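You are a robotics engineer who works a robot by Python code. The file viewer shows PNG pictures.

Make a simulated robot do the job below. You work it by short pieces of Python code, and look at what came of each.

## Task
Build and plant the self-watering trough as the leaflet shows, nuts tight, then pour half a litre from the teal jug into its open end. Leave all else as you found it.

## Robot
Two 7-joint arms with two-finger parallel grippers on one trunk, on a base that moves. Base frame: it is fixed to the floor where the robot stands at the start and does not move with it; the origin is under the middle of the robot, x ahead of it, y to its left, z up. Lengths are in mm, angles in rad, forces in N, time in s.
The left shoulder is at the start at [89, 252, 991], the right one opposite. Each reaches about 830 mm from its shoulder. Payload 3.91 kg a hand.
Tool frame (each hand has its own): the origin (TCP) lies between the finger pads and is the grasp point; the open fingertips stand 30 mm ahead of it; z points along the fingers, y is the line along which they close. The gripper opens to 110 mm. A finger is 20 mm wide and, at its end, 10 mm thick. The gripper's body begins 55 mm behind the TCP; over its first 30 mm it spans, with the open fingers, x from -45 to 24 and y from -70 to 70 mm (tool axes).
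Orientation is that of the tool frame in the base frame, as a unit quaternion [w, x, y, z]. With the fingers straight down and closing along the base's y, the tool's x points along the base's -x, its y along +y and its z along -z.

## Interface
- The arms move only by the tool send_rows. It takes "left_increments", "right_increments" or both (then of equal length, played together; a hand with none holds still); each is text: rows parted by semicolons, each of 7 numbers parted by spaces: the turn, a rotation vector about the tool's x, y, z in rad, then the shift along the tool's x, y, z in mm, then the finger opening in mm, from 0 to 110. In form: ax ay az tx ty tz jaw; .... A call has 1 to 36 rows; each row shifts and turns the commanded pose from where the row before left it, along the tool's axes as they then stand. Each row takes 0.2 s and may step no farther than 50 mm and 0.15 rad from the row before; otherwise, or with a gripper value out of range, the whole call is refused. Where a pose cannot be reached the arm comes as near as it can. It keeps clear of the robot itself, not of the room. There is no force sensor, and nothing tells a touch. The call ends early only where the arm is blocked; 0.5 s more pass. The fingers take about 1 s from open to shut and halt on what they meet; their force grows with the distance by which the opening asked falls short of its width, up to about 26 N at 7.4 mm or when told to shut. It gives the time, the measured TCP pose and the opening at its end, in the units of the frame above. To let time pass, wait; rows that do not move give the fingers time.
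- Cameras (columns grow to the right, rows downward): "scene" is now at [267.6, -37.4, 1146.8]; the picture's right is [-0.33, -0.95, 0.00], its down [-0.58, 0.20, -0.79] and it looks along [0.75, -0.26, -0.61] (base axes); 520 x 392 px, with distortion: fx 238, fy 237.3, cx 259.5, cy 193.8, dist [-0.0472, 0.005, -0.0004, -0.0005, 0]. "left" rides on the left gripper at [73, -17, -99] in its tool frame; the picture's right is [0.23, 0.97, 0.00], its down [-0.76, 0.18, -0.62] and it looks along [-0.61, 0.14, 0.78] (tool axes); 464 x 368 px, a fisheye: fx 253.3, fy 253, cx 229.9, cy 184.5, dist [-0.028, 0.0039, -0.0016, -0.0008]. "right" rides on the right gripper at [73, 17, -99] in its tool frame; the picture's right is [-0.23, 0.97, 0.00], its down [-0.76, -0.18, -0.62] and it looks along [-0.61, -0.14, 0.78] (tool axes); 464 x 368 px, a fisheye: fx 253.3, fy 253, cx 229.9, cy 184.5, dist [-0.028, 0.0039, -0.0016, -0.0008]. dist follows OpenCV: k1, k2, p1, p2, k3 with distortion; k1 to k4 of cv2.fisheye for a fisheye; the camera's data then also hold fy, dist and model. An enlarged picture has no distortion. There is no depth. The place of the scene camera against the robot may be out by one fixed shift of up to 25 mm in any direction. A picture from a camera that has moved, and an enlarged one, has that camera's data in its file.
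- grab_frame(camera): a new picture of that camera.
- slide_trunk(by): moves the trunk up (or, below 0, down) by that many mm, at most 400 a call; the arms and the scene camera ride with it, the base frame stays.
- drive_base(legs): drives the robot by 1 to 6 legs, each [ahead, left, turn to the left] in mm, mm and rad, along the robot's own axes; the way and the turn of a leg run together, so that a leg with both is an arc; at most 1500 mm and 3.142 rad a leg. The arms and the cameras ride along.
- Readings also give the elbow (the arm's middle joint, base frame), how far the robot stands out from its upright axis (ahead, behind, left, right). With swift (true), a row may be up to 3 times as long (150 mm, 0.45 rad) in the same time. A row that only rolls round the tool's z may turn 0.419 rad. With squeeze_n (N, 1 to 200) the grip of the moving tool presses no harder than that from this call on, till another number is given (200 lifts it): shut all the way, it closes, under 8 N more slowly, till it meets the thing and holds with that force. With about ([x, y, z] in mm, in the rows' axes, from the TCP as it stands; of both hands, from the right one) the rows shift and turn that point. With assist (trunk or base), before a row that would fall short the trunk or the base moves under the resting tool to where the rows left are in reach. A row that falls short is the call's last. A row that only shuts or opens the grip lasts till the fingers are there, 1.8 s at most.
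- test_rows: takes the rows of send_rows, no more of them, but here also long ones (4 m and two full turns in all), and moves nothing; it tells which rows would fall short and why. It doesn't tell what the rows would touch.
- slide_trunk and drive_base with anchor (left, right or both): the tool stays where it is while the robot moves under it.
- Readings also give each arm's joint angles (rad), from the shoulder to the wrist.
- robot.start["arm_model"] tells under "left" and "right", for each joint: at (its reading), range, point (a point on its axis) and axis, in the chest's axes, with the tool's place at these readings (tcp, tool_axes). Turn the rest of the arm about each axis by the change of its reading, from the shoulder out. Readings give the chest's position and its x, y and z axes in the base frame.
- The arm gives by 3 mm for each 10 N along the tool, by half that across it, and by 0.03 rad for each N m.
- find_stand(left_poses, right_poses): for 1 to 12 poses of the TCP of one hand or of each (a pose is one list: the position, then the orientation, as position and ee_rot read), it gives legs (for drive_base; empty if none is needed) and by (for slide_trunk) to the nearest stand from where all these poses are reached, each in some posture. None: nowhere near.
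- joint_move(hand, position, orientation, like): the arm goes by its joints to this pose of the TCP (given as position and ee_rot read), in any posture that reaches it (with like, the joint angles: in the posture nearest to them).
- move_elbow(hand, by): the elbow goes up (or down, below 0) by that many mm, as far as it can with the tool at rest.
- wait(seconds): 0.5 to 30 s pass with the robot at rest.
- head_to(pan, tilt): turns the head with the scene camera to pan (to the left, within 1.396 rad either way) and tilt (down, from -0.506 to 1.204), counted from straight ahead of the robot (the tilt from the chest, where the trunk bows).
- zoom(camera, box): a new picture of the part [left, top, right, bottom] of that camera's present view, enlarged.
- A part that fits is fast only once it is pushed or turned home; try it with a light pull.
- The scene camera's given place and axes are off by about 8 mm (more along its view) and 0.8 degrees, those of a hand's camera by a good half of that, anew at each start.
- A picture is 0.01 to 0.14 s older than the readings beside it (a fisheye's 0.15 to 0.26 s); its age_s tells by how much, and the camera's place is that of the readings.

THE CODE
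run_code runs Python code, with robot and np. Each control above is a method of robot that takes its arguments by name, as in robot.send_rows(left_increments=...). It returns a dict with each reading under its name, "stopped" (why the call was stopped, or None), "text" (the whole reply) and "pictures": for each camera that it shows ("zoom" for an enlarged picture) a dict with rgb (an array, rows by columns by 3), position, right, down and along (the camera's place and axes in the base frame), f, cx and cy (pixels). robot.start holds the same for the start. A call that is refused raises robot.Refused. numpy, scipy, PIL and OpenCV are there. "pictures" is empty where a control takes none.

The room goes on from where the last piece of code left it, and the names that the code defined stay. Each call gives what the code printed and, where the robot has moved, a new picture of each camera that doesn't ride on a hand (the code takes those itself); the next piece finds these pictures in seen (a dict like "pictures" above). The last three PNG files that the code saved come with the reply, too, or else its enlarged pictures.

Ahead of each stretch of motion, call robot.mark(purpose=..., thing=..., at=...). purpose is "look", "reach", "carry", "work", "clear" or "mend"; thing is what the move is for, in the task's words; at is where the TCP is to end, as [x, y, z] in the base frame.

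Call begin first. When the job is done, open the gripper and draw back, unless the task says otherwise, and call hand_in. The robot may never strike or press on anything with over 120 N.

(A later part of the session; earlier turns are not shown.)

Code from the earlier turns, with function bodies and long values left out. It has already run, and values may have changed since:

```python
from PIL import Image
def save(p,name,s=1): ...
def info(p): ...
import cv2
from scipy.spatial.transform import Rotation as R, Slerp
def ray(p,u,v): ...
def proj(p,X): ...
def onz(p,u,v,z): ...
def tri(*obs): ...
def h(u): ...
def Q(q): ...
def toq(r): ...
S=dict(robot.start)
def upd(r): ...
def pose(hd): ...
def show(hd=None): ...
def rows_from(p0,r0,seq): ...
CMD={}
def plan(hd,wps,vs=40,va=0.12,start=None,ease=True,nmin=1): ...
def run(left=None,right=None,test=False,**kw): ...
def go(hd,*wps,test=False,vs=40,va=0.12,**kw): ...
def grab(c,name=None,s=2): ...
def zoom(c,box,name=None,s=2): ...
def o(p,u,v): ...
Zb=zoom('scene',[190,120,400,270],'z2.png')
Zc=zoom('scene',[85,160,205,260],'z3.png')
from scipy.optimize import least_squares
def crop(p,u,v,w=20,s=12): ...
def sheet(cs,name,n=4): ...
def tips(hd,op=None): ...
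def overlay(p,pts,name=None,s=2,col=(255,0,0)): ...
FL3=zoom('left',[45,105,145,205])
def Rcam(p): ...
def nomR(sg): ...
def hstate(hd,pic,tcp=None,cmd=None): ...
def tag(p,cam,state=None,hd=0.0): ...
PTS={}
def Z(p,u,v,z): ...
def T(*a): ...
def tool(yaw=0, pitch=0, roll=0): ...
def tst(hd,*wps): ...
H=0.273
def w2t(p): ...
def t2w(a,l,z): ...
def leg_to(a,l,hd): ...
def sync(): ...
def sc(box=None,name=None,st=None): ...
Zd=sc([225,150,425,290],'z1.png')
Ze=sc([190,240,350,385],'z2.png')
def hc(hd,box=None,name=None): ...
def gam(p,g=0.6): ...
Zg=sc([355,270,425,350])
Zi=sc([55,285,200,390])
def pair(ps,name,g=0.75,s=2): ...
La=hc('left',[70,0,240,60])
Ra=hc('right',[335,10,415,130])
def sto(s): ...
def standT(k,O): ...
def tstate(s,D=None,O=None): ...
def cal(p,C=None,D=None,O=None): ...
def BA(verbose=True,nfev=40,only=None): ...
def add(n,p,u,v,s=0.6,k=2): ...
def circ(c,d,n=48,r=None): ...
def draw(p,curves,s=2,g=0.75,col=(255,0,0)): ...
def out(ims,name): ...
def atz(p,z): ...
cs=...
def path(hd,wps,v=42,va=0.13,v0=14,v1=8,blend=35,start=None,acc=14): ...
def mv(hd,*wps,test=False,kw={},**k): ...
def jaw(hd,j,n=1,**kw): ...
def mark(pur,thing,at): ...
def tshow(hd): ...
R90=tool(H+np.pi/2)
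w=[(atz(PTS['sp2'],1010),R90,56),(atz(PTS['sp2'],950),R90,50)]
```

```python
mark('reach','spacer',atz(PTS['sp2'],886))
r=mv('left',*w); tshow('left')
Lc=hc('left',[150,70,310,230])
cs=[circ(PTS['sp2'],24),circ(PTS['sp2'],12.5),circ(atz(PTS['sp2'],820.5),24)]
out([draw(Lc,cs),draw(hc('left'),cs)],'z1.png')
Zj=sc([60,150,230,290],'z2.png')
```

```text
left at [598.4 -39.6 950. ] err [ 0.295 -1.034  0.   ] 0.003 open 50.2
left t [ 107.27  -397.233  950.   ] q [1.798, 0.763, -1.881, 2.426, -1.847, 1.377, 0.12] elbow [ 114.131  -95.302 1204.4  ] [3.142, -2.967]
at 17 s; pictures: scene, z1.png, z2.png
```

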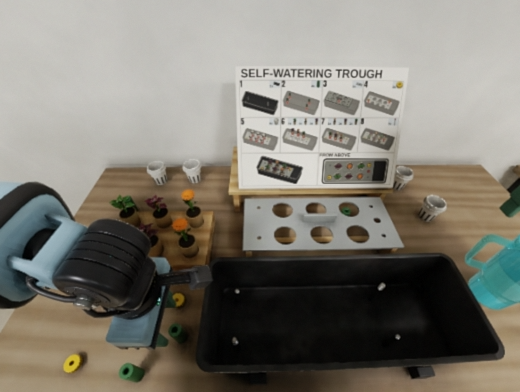

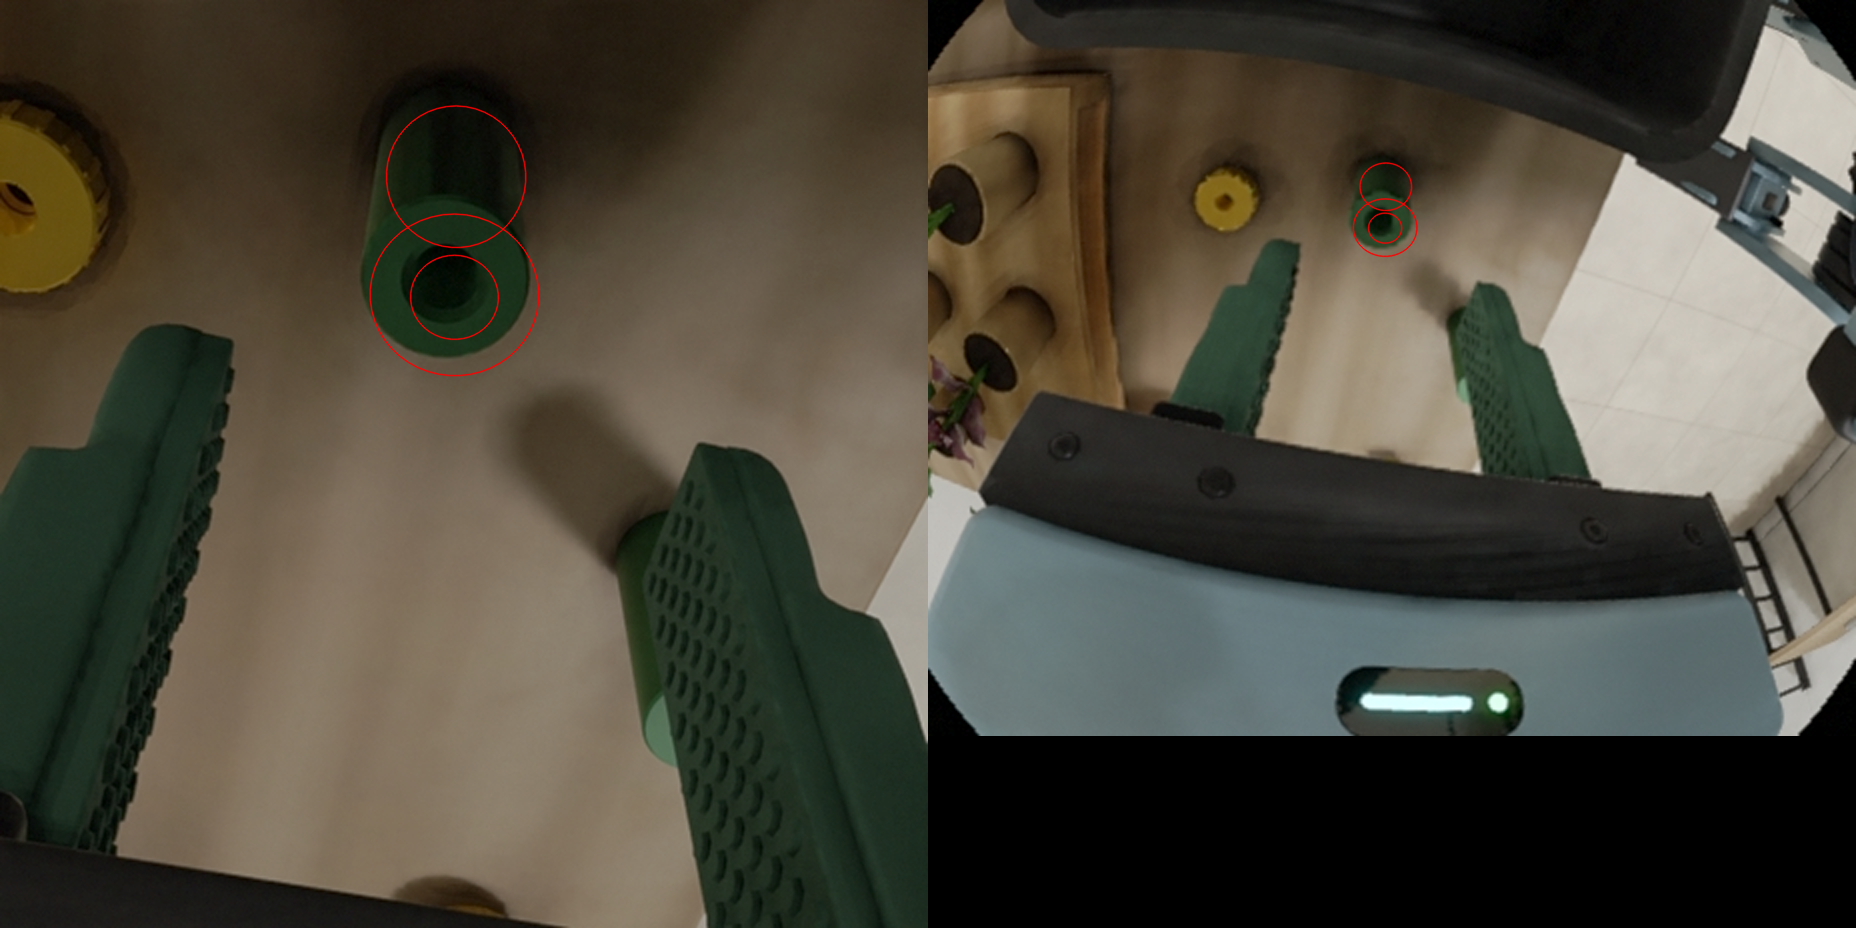

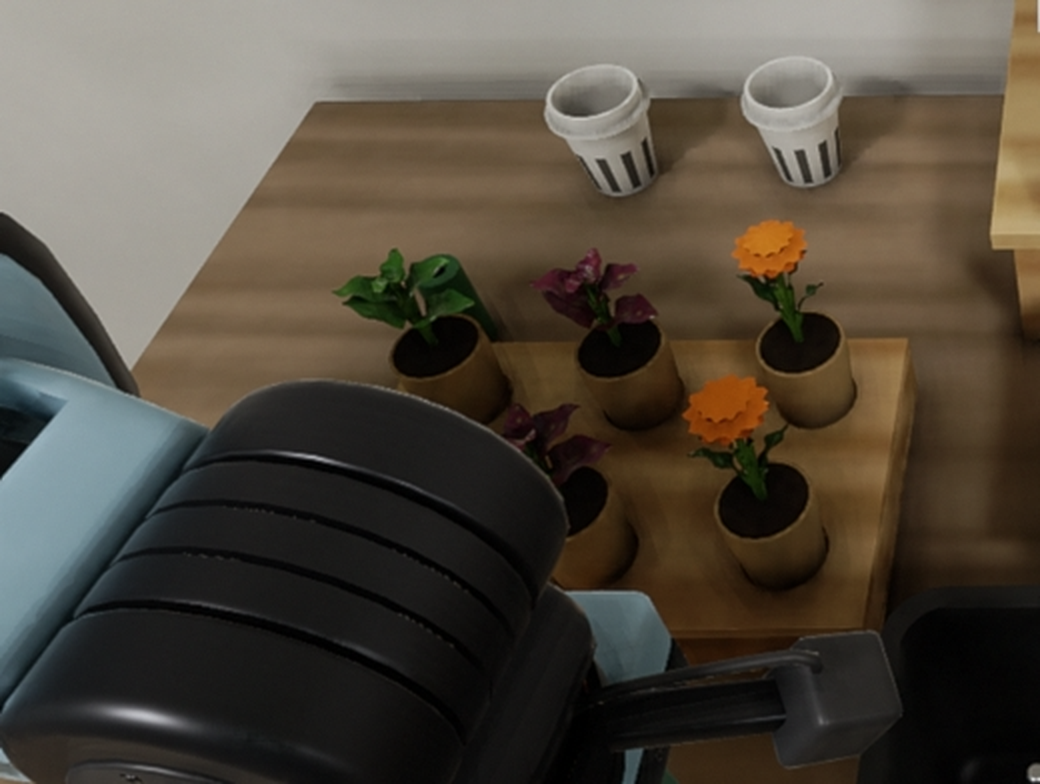

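```python
add('sp2',Lc,445,280); add('nut2',Lc,8,204,1.5)
add('sp3',Zj,437,270,1.0); add('sp3',Zc,177,400)
for n,a,b in [('g2',(435,343),(285,407)),('p2',(619,347),(515,329)),('o2',(797,341),(712,258)),('o1',(764,499),(785,360)),('potC',(594,90),(248,187)),('potD',(789,83),(491,104))]:
    print(n,[w2t(v) if i==0 else v for i,v in enumerate(T((Zj,*a),(Zc,*b)))])
print('g2top',w2t(T((Zj,380,282),(Zc,232,305))[0]),'o2top',w2t(T((Zj,769,238),(Zc,678,124))[0]))
BA()
```

```text
g2 [array([ 374.809, -221.613,  898.794]), [0.3, 0.3]]
p2 [array([ 371.668, -308.343,  898.531]), [0.7, 0.7]]
o2 [array([ 374.529, -391.282,  897.24 ]), [0.2, 0.2]]
o1 [array([ 287.247, -392.619,  898.199]), [0.9, 0.9]]
potC [array([ 578.618, -233.591,  884.257]), [1.0, 1.0]]
potD [array([ 584.989, -346.491,  884.401]), [0.3, 0.3]]
g2top [ 364.812 -222.941  954.812] o2top [ 374.321 -393.288  966.837]
chi2 82.13292602702248 88 stands {0: array([-3.85 ,  0.94 , -0.001])}
left [-0.657  0.552  1.191] [-0.568  0.341 -0.286] [] sd [0.419 0.441 0.421] [0.132 0.122 0.093]
right [ 0.474 -1.128  0.446] [-0.174 -0.17  -0.172] [] sd [0.632 0.746 0.543] [0.251 0.237 0.148]
scene [1.505 0.516 2.976] [-0.09   0.756  0.645] [ -3.628   4.832 -18.182] sd [3.563 4.151 4.872] [0.123 0.156 0.107]
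dFL [ 908.231 -121.292  901.603] t [ 383.601 -559.438  901.603] sd [1.369 0.716 1.498]
dFR [ 981.497 -401.431  905.821] t [ 378.622 -848.956  905.821] sd [3.746 1.789 3.269]
dNL [ 820.471 -145.635  901.274] t [ 292.528 -559.216  901.274] sd [0.891 0.668 1.269]
dNR [ 895.01  -425.334  904.889] t [ 288.893 -848.655  904.889] sd [1.109 0.893 1.227]
dcNL [ 779.571 -119.612  900.332] t [ 260.158 -523.13   900.332] sd [0.756 0.635 1.278]
dcNR [ 874.196 -468.56   903.305] t [ 257.195 -884.668  903.305] sd [1.051 0.885 1.271]
ftop [ 765.745 -804.297  974.188] t [   62.239 -1178.731   974.188] sd [0.979 2.118 1.806]
nut1 [497.298 139.356 829.261] t [  58.162 -197.645  829.261] sd [0.798 0.819 1.06 ]
nut2 [661.932  -0.072 830.869] t [ 179.107 -376.298  830.869] sd [0.49  0.614 1.116]
sp1 [516.874  11.287 869.999] t [  42.483 -326.25   869.999] sd [0.618 0.645 0.921]
sp2 [599.505 -39.018 869.898] t [ 108.491 -396.971  869.898] sd [0.464 0.513 0.92 ]
sp3 [872.867 260.319 867.472] t [ 452.437 -182.424  867.472] sd [4.222 2.246 3.48 ]
stFL [ 694.547 -133.651  887.581] t [ 174.498 -513.724  887.581] sd [0.521 0.529 1.   ]
stFR [ 770.368 -413.08   905.371] t [ 172.171 -803.248  905.371] sd [0.933 0.832 1.15 ]
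stNL [ 607.53  -157.656  902.095] t [  84.231 -513.379  902.095] sd [0.575 0.602 1.446]
stNR [ 683.591 -437.181  890.603] t [  82.11  -803.06   890.603] sd [1.08  1.273 2.1  ]
at 17 s; pictures: none, as the robot has not moved
```

```python
g=atz(PTS['sp2'],885)
run(left=path('left',[(g,R90,40)])+[(g,R90,0)])
tshow('left')
mark('carry','spacer',atz(PTS['stNL'],891))
mv('left',(atz(g,1020),),(atz(PTS['stNL'],1020),),(atz(PTS['stNL'],1008),),blend=25)
def held_sp(x=0,y=0,top=15,st=None):
    tp,tr=tstate(st); return [circ(tp+tr.apply([x,y,top]),24,r=tr),circ(tp+tr.apply([x,y,top]),12.5,r=tr),circ(tp+tr.apply([x,y,top+50]),24,r=tr)]
def studs(): return [circ(PTS[n],6) for n in('stNL','stFL','stFR','stNR')]
Ld=hc('left',[165,85,285,205])
cs=held_sp(st=Ld['state'])+studs()
out([draw(Ld,cs,g=.6),draw(hc('left'),cs,g=.6)],'z1.png')
```

```text
left at [600.2 -39.4 883.5] err [ 0.695 -0.382 -1.5  ] 0.007 open 21.9
left t [ 109.057 -397.526  883.5  ] q [1.679, 0.731, -1.977, 2.334, -2.026, 1.293, 0.117] elbow [ 119.786 -102.181 1167.2  ] [3.316, -3.316]
left at [ 609.  -159.2 1007.8] err [ 1.47  -1.544 -0.2  ] 0.003 open 21.9
at 21 s; pictures: scene, z1.png
```

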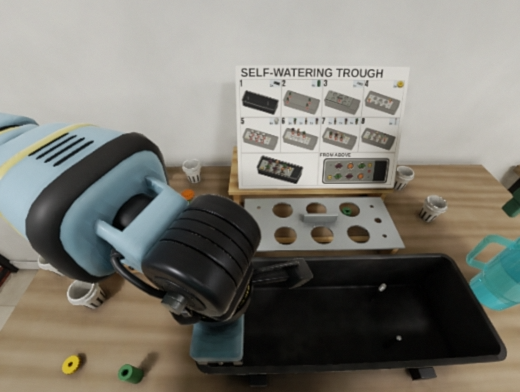

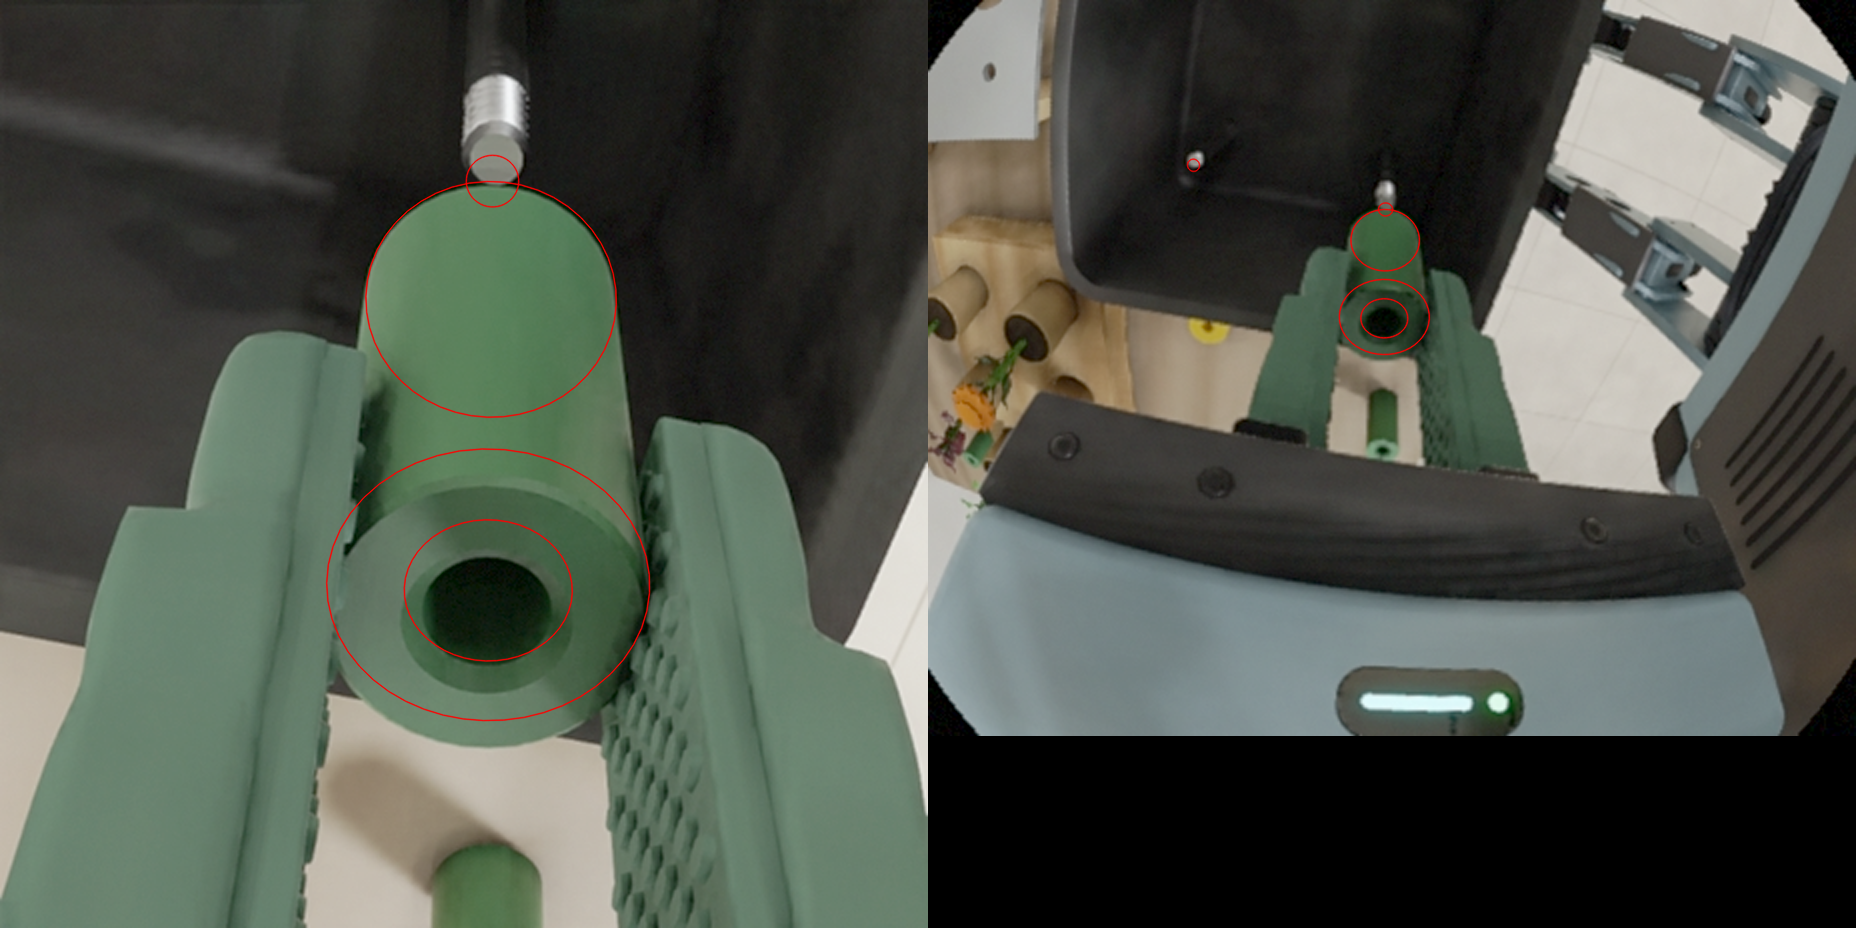

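```python
from scipy.spatial import ConvexHull
from scipy.ndimage import map_coordinates, gaussian_filter
def hull2(q,X):
    uv=proj(q,X); return uv[ConvexHull(uv).vertices]
def sdist(poly,pts):
    c=poly.astype(np.float32)*100
    return np.array([cv2.pointPolygonTest(c,(float(u*100),float(v*100)),True)/100 for u,v in pts])
def green_contour(p,seed,thr=8):
    im=gaussian_filter(p['rgb'].astype(float),(0.6,0.6,0)); g=(im[...,1]-im[...,0])/(im.sum(2)+20)*300
    g=cv2.resize(g,None,fx=4,fy=4,interpolation=cv2.INTER_CUBIC)
    m=(g>thr).astype('uint8'); n,lab=cv2.connectedComponents(m); m=(lab==lab[int(seed[1]*2),int(seed[0]*2)]).astype('uint8')
    c=max(cv2.findContours(m,cv2.RETR_EXTERNAL,cv2.CHAIN_APPROX_NONE)[0],key=len)[:,0]
    return (c[::8]+.5)/4-.5
for n,seed in(('sp1',(430,180)),('sp2',(260,450))):
    c=green_contour(FL3,seed,15); q=cal(FL3)
    def f(x): return sdist(hull2(q,np.vstack([circ([x[0],x[1],870],x[3]-1,90),circ([x[0],x[1],869.5],x[3],90),circ([x[0],x[1],x[2]+.5],x[3],90),circ([x[0],x[1],x[2]],x[3]-1,90)])),c)
    r=least_squares(f,[*PTS[n][:2],820,24],loss='soft_l1',diff_step=1e-4); print(n,r.x,np.std(r.fun))
Le=hc('left',[195,180,260,245]); Lf=hc('left',[95,45,170,120]); Lg=hc('left',[5,185,65,245])
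pair([Le,Lf],'z1.png',0.6); pair([Lg],'z2.png',0.6)
```

```text
sp1 [517.965  10.781 813.85   23.113] 0.43519307377124056
sp2 [601.175 -40.603 813.298  23.705] 0.8844266629203146
z1.png offsets [   0  928 1856]
z2.png offsets [  0 928]
at 21 s; pictures: z1.png, z2.png
```

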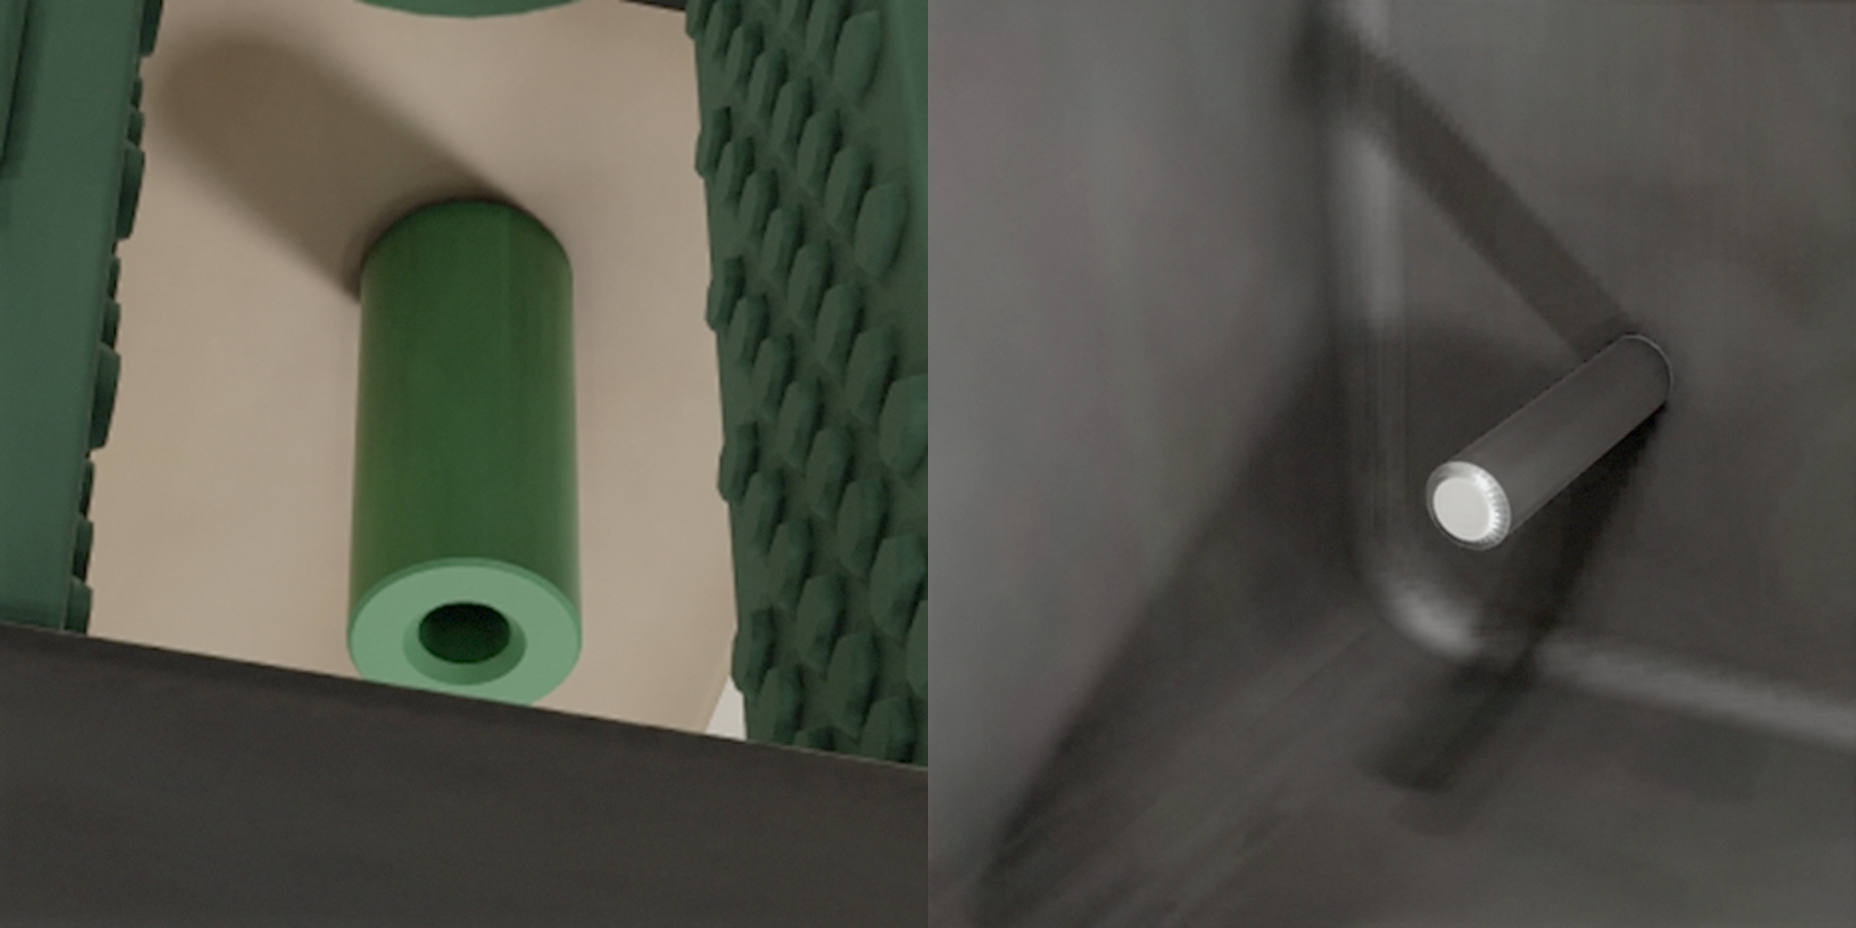

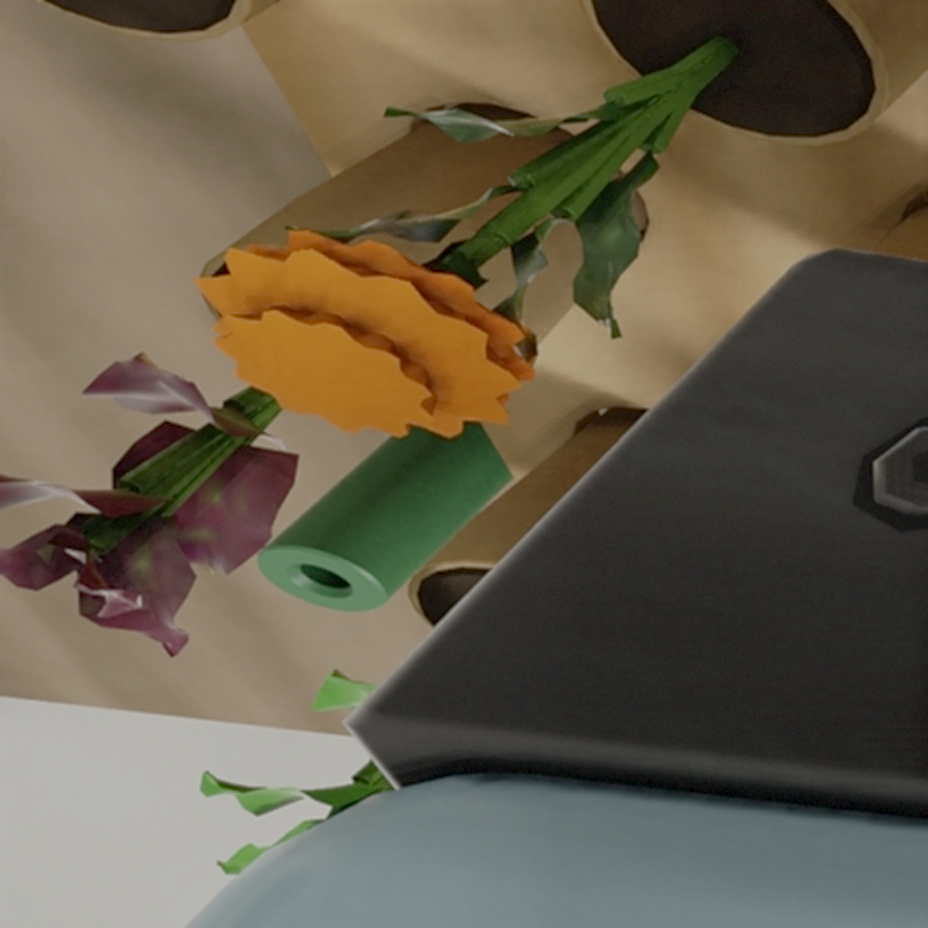

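```python
add('sp1',Le,464,642,1.0); add('stFL',Lf,1462-928,510,1.0); add('sp3',Lg,323,579,1.0); add('stNL',Ld,496,160)
BA(only=['sp1','sp3','stFL','stNL','stFR','stNR','sp2','nut1','nut2'])
def intool(p,u,v,z):
    q=cal(p); tp,tr=tstate(p['state']); o,r=ray(q,h(u),h(v)); o=tr.inv().apply(o-tp); r=tr.inv().apply(r); return o+r*(z-o[2])/r[2]
def fit_cyl(p,pts,x0,fix={}):
    pass
# length from sp1: bottom edge point
q=cal(Le); c=PTS['sp1']
for zb in(813,815,817):
    uv=proj(q,circ(atz(c,zb),23.5,200)); print(zb,(uv[:,1].min()+.5)*2-.5, (uv[:,0].max()-uv[:,0].min())*2)
q=cal(Lf)
for zb in(817,819,821,823): print('floor',zb,(proj(q,atz(PTS['stFL'],zb))+.5)*2-.5+[928,0])
for z in(11,12,13,14): 
    a=intool(Ld,487,620,z); print(z,a,np.linalg.norm(intool(Ld,401,620,z)-intool(Ld,573,620,z)),intool(Ld,492,184,z+55)-[11.7,0,0])
print('chamfer dia',np.linalg.norm(Z(Le,402,642,c[2])-Z(Le,526,642,c[2])),np.linalg.norm(Z(Le,347,640,c[2])-Z(Le,582,640,c[2])))
tp,tr=tstate(Ld['state']); print('stud in tool',tr.inv().apply(PTS['stNL']-tp), 'tcp-cmd',tp-CMD['left'][0], tr.as_matrix()[:,2])
```

```text
W sp2 s2 [-0.804 -0.291] mm [-1.108 -0.401]
chi2 92.76720496590674 96 stands {0: array([-4.665,  0.817, -0.001])}
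left [-0.385  0.457  1.274] [-0.679  0.348 -0.296] [] sd [0.381 0.376 0.405] [0.108 0.103 0.085]
right [ 0.464 -0.882  0.498] [-0.199 -0.251 -0.214] [] sd [0.618 0.728 0.534] [0.243 0.231 0.144]
scene [0.874 1.39  1.939] [-0.06   0.673  0.649] [ -2.929   3.162 -18.403] sd [3.465 4.122 4.606] [0.116 0.126 0.101]
nut1 [497.077 139.429 828.49 ] t [  57.969 -197.516  828.49 ] sd [0.714 0.751 0.948]
nut2 [662.121  -0.186 830.175] t [ 179.258 -376.459  830.175] sd [0.432 0.572 1.069]
sp1 [516.808  11.053 869.047] t [  42.357 -326.457  869.047] sd [0.547 0.597 0.771]
sp2 [599.551 -39.241 869.241] t [ 108.475 -397.197  869.241] sd [0.407 0.469 0.858]
sp3 [869.982 259.492 869.124] t [ 449.436 -182.442  869.124] sd [1.125 1.34  1.441]
stFL [ 694.805 -134.092  886.867] t [ 174.628 -514.219  886.867] sd [0.393 0.412 0.881]
stFR [ 770.516 -413.616  905.214] t [ 172.169 -803.805  905.214] sd [0.88  0.738 1.128]
stNL [ 607.863 -158.24   900.532] t [  84.394 -514.031  900.532] sd [0.403 0.45  0.96 ]
stNR [ 683.974 -438.023  889.844] t [  82.252 -803.974  889.844] sd [0.992 1.131 2.006]
813 193.71283070845226 205.11163420739842
815 205.48552628419714 205.9170096198461
817 217.35277393363498 206.72873461345853
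floor 817 [1650.412  357.852]
floor 819 [1646.118  361.317]
floor 821 [1641.772  364.823]
floor 823 [1637.373  368.372]
11 [ 0.22  -0.105 11.   ] 12.497009903173915 [-0.698 -2.501 66.   ]
12 [-0.446  0.046 12.   ] 12.611950723718431 [-1.074 -2.415 67.   ]
13 [-1.112  0.197 13.   ] 12.726891544262939 [-1.451 -2.33  68.   ]
14 [-1.778  0.348 14.   ] 12.841832364807454 [-1.827 -2.244 69.   ]
chamfer dia 12.650746658307067 23.96220191600239
stud in tool [ -1.886   0.863 107.684] tcp-cmd [ 1.652 -1.998  0.218] [ 0.    -0.002 -1.   ]
at 21 s; pictures: none, as the robot has not moved
```

```python
for z in(930,935,940,945):
    print(z,'La inner',[w2t(Z(La,u,v,z))[:2].round(1) for u,v in[(270,0),(298,280),(325,520)]],'Ze inner',[w2t(Z(Ze,u,v,z))[:2].round(1) for u,v in[(222,150),(190,400),(158,625)]])
    print('   far inner La',[w2t(Z(La,u,v,z))[:2].round(1) for u,v in[(0,492),(250,560)]],'Ze',[w2t(Z(Ze,u,v,z))[:2].round(1) for u,v in[(300,108),(600,104),(1000,100)]],'Zb',[w2t(Z(Zb,u,v,z))[:2].round(1) for u,v in[(125,408),(610,209)]])
z=935
print('near inner',[w2t(Z(Ze,u,v,z))[:2].round(1) for u,v in[(220,668),(1000,656)]],'near outer',[w2t(Z(Ze,u,v,z))[:2].round(1) for u,v in[(220,706),(1000,694)]])
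print('floor edge',[w2t(Z(Ze,u,v,821))[:2].round(1) for u,v in[(500,252),(1000,248),(275,400)]])
```

```text
930 La inner [array([ 137.1, -468.8]), array([ 170.1, -469.7]), array([ 206.5, -470.1])] Ze inner [array([ 201.9, -467.2]), array([ 114.5, -467.3]), array([  53.5, -466.4])]
   far inner La [array([ 217.7, -535.2]), array([ 217.6, -486.9])] Ze [array([ 218.8, -495.4]), array([ 218.4, -611.9]), array([ 217.3, -767.9])] Zb [array([ 218.5, -490.8]), array([ 221. , -920.3])]
935 La inner [array([ 137.9, -466.5]), array([ 170.2, -467.3]), array([ 205.8, -467.7])] Ze inner [array([ 199.4, -468.2]), array([ 113. , -468.3]), array([  52.7, -467.4])]
   far inner La [array([ 216.8, -531.4]), array([ 216.7, -484.1])] Ze [array([ 216. , -496.1]), array([ 215.7, -611.2]), array([ 214.6, -765.4])] Zb [array([ 212.5, -488.4]), array([ 215. , -913.1])]
940 La inner [array([ 138.7, -464.1]), array([ 170.3, -465. ]), array([ 205.1, -465.3])] Ze inner [array([ 196.8, -469.3]), array([ 111.5, -469.3]), array([  51.9, -468.4])]
   far inner La [array([ 215.8, -527.7]), array([ 215.8, -481.4])] Ze [array([ 213.3, -496.8]), array([ 213. , -610.6]), array([ 211.9, -763. ])] Zb [array([ 206.6, -486. ]), array([ 209. , -905.9])]
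945 La inner [array([ 139.4, -461.7]), array([ 170.3, -462.6]), array([ 204.4, -462.9])] Ze inner [array([ 194.3, -470.3]), array([ 110. , -470.3]), array([  51.1, -469.5])]
   far inner La [array([ 214.9, -523.9]), array([ 214.8, -478.7])] Ze [array([ 210.6, -497.5]), array([ 210.2, -609.9]), array([ 209.2, -760.5])] Zb [array([ 200.6, -483.6]), array([ 203. , -898.7])]
near inner [array([  42.3, -486.6]), array([  41.2, -708.8])] near outer [array([  33.7, -487.7]), array([  32.6, -706. ])]
floor edge [array([ 206.1, -574.8]), array([ 204., -798.]), array([ 146.8, -480.1])]
at 21 s; pictures: none, as the robot has not moved
```

```python
tp,tr=tstate(Ld['state'])
corr=tr.apply([-0.7,0.8,0]); c0=CMD['left'][0]+corr
mark('work','spacer',atz(c0,888))
r=mv('left',(atz(c0,975),),(atz(c0,958),),v=20,v1=5,acc=4); print(r['left_position']-tp-corr)
Lh=hc('left',[165,85,285,205])
cs=held_sp(-0.7,0,12.4,st=Lh['state'])+studs()
out([draw(Lh,cs,g=.6)],'z1.png')
```

```text
left at [ 607.5 -158.   956.1] err [ 0.927 -0.806 -1.9  ] 0.005 open 21.9
[ -0.725   1.192 -52.118]
at 22 s; pictures: scene, z1.png
```

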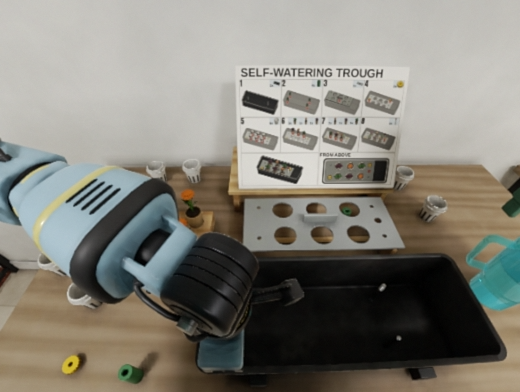

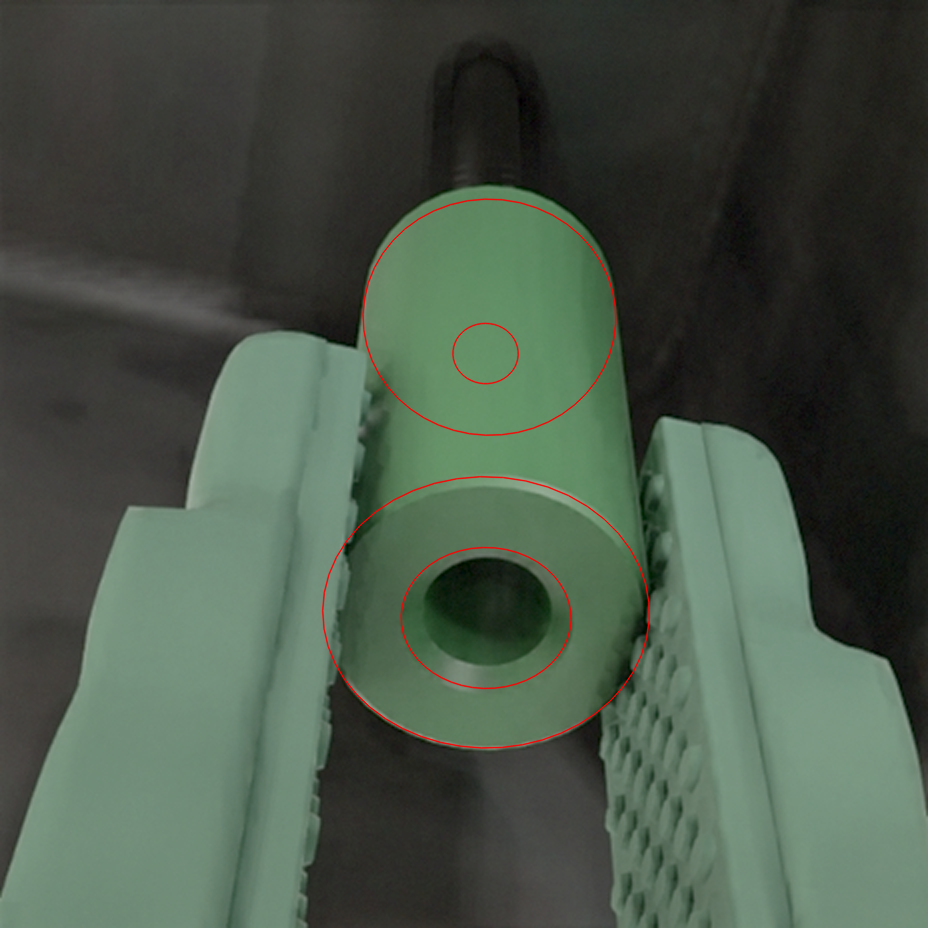

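```python
g=atz(c0,888)
run(left=path('left',[(g,)],v=25,v1=5,acc=5)+[(g,R90,42)])
mark('reach','spacer',atz(PTS['sp3'],885))
R3s=tool(H-0.17)
w=[(atz(g,1035),R90,44),(atz(PTS['sp3'],1035),R3s,48),(atz(PTS['sp3'],955),R3s,48)]
mv('left',*w,test=True)
mv('left',*w); tshow('left')
Li=hc('left',[150,70,310,230])
def spc(p): return [circ(p,24),circ(p,12.6),circ(atz(p,814),24)]
cs=spc(PTS['sp3'])
out([draw(Li,cs),draw(hc('left'),cs)],'z1.png')
sc([190,240,350,385],'z2.png');
```

```text
left at [ 606.4 -158.6  887.5] err [-0.173 -1.406 -0.5  ] 0.006 open 41.8
left hand would fall short: row 18, 19 (row 18: joint 7 at its end (1 is at the shoulder); short by 4.0 mm and 0.017 rad; another posture of the arm reaches the last pose; with assist the robot looks for a place from which the rows are in reach)
left at [ 865.7  252.7 1010.9] err [-4.282 -6.792 55.9  ] 0.017 open 48.2
left t [ 443.481 -187.828 1010.9  ] q [1.841, 0.641, -1.667, 0.925, -1.511, 1.494, -3.014] elbow [ 142.377 -129.795 1221.7  ] [0.0, -5.934]
at 28 s; pictures: scene, z1.png, z2.png
```

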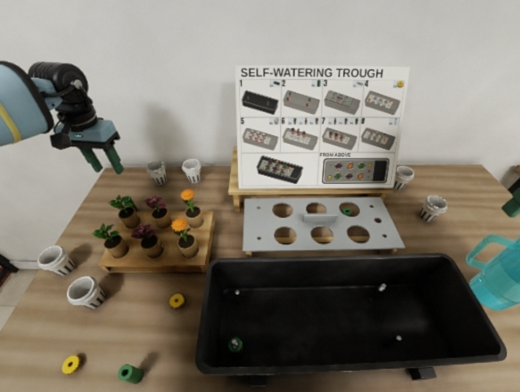

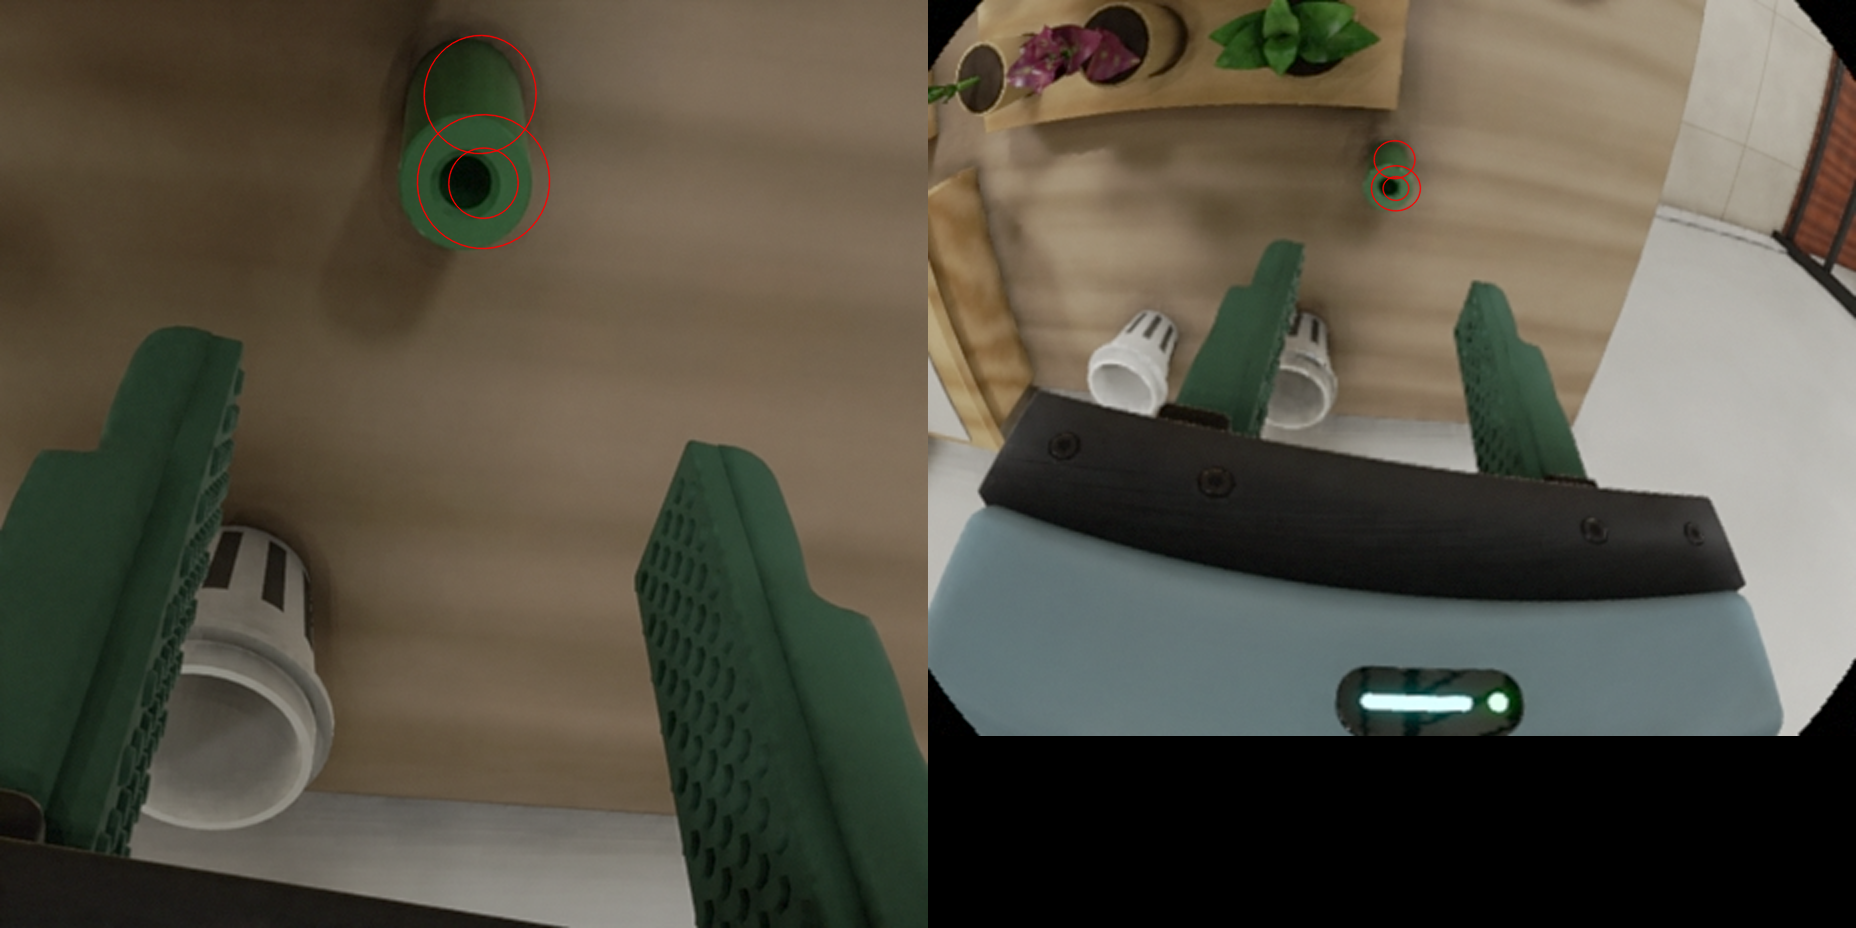

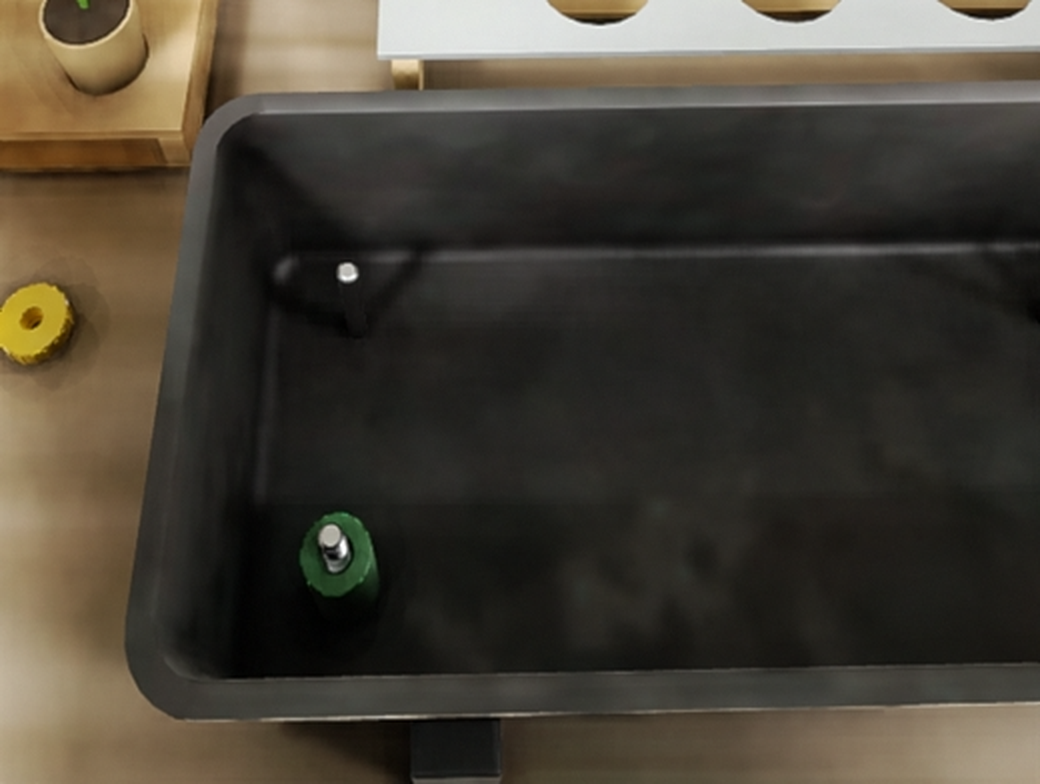

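```python
print(r['text'][:50]); print([k for k in S if k not in robot.start])
_run=run
def run(left=None,right=None,test=False,check=True,**kw):
    seqs={k:v for k,v in (('left',left),('right',right)) if v}
    n=max(len(v) for v in seqs.values())
    for k in seqs: seqs[k]=seqs[k]+[seqs[k][-1]]*(n-len(seqs[k]))
    r=None
    for i in range(0,n,36):
        a={k+'_increments':';'.join(rows_from(CMD[k][0],CMD[k][1],v[i:i+36])) for k,v in seqs.items()}
        if check or test:
            t=robot.test_rows(**a,**{k:v for k,v in kw.items() if k=='swift'} if False else {})['text']
            if test: print(n,'rows:',t); return t
            if 'every row is in reach' not in t: raise RuntimeError(t)
        r=upd(robot.send_rows(**a,**kw))
        for k,v in seqs.items():
            e=v[min(i+36,n)-1]; p,q=pose(k); err=p-e[0]; ea=(e[1].inv()*q).as_rotvec()
            print(k,'at t',w2t(p).round(1),'err',err.round(1),ea.round(3),'open',S[k+'_opening'])
            CMD[k]=[e[0],e[1],e[2]]
        extra=[k for k in r if k not in robot.start and 'allow a turn' not in k]
        if extra: print({k:r[k] for k in extra})
        if r['stopped']:
            for k in seqs: CMD[k][0],CMD[k][1]=pose(k)
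            raise RuntimeError('STOPPED '+r['text'])
    return r
CMD['left'][0],CMD['left'][1]=pose('left')
add('sp3',Li,466,183)
Lj=hc('left',[120,0,240,60]); Zk=sc([90,170,210,260])
print(w2t(Z(Li,466,183,869)))
pair([Lj,Zk],'z1.png')
Lk=hc('left',[70,140,215,220],'z2.png')
```

```text
time_s: 22.1
left_position: [607.5, -158.0, 956.1]
["left joints allow a turn about the tool's z of", 'taken', "right joints allow a turn about the tool's z of", 'left hand out of reach, approached as far as the arm can']
[ 449.693 -185.515  869.   ]
z1.png offsets [   0  928 1968]
at 28 s; pictures: z1.png, z2.png
```

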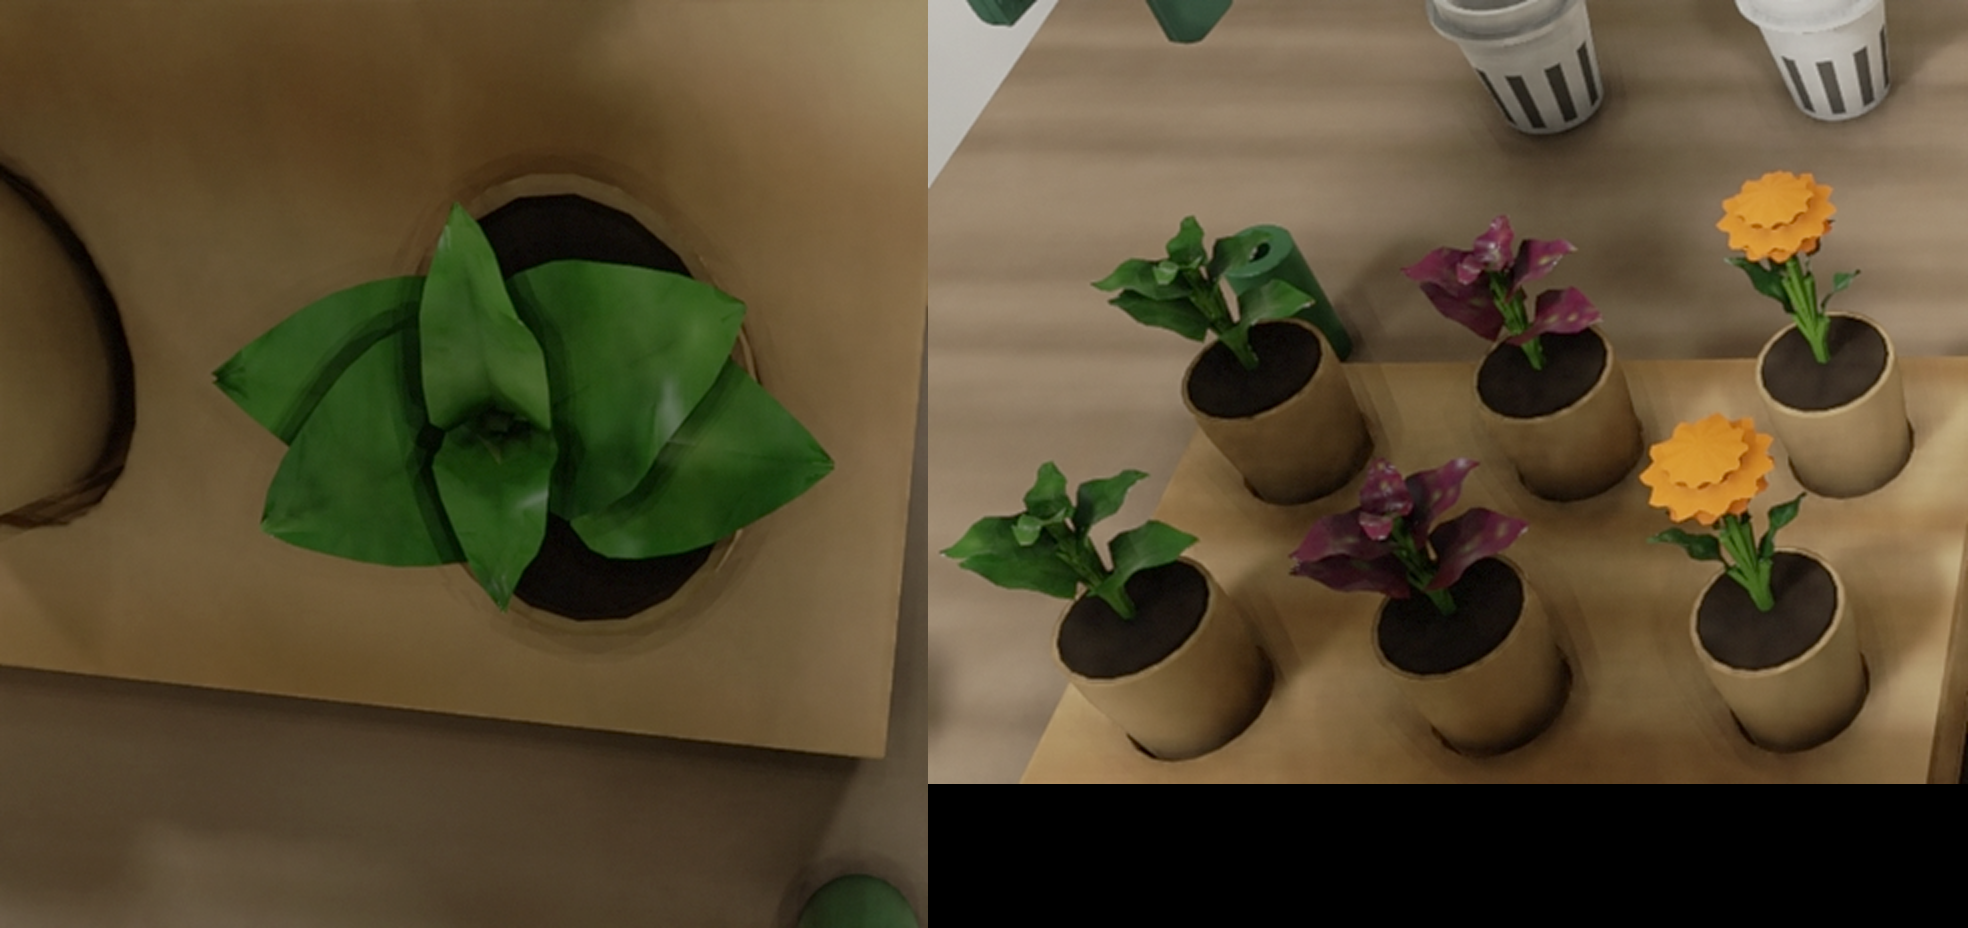

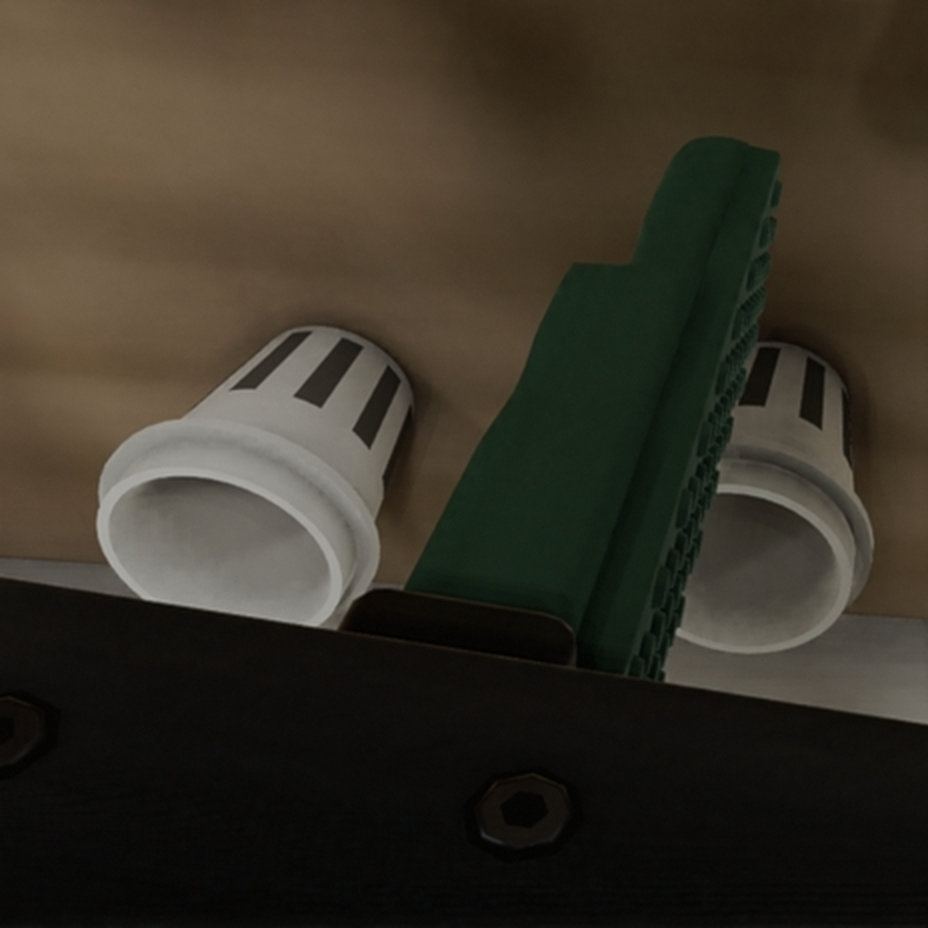

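```python
print([ (w2t(x),e) for x,e in (T((Lj,503,610),(Zk,260,216)),T((Lj,833,465),(Zk,163,286)),T((Lj,213,377),(Zk,335,230)))])
print(S['left hand out of reach, approached as far as the arm can'])
s3=Z(Li,466,183,869); R3s=tool(H+0.06)
mv('left',(atz(s3,945),R3s,46))
tshow('left')
Li2=hc('left',[150,70,310,230])
out([draw(Li2,spc(s3))],'z1.png')
```

```text
[(array([ 385.553, -222.99 ,  953.348]), [1.0, 1.0]), (array([ 373.076, -193.963,  937.744]), [1.1, 1.1]), (array([ 373.612, -247.215,  956.394]), [2.2, 2.2])]
row 19 (row 19: joint 7 at its end (1 is at the shoulder); short by 23.0 mm and 0.017 rad)
left at t [ 449.6 -184.9  946.3] err [-0.3  0.6  1.3] [ 0.002  0.    -0.001] open 46.1
left t [ 449.606 -184.87   946.3  ] q [1.731, 0.586, -1.67, 0.81, -1.524, 1.389, -2.859] elbow [ 150.201 -149.327 1189.3  ] [0.0, -5.76]
at 29 s; pictures: scene, z1.png
```

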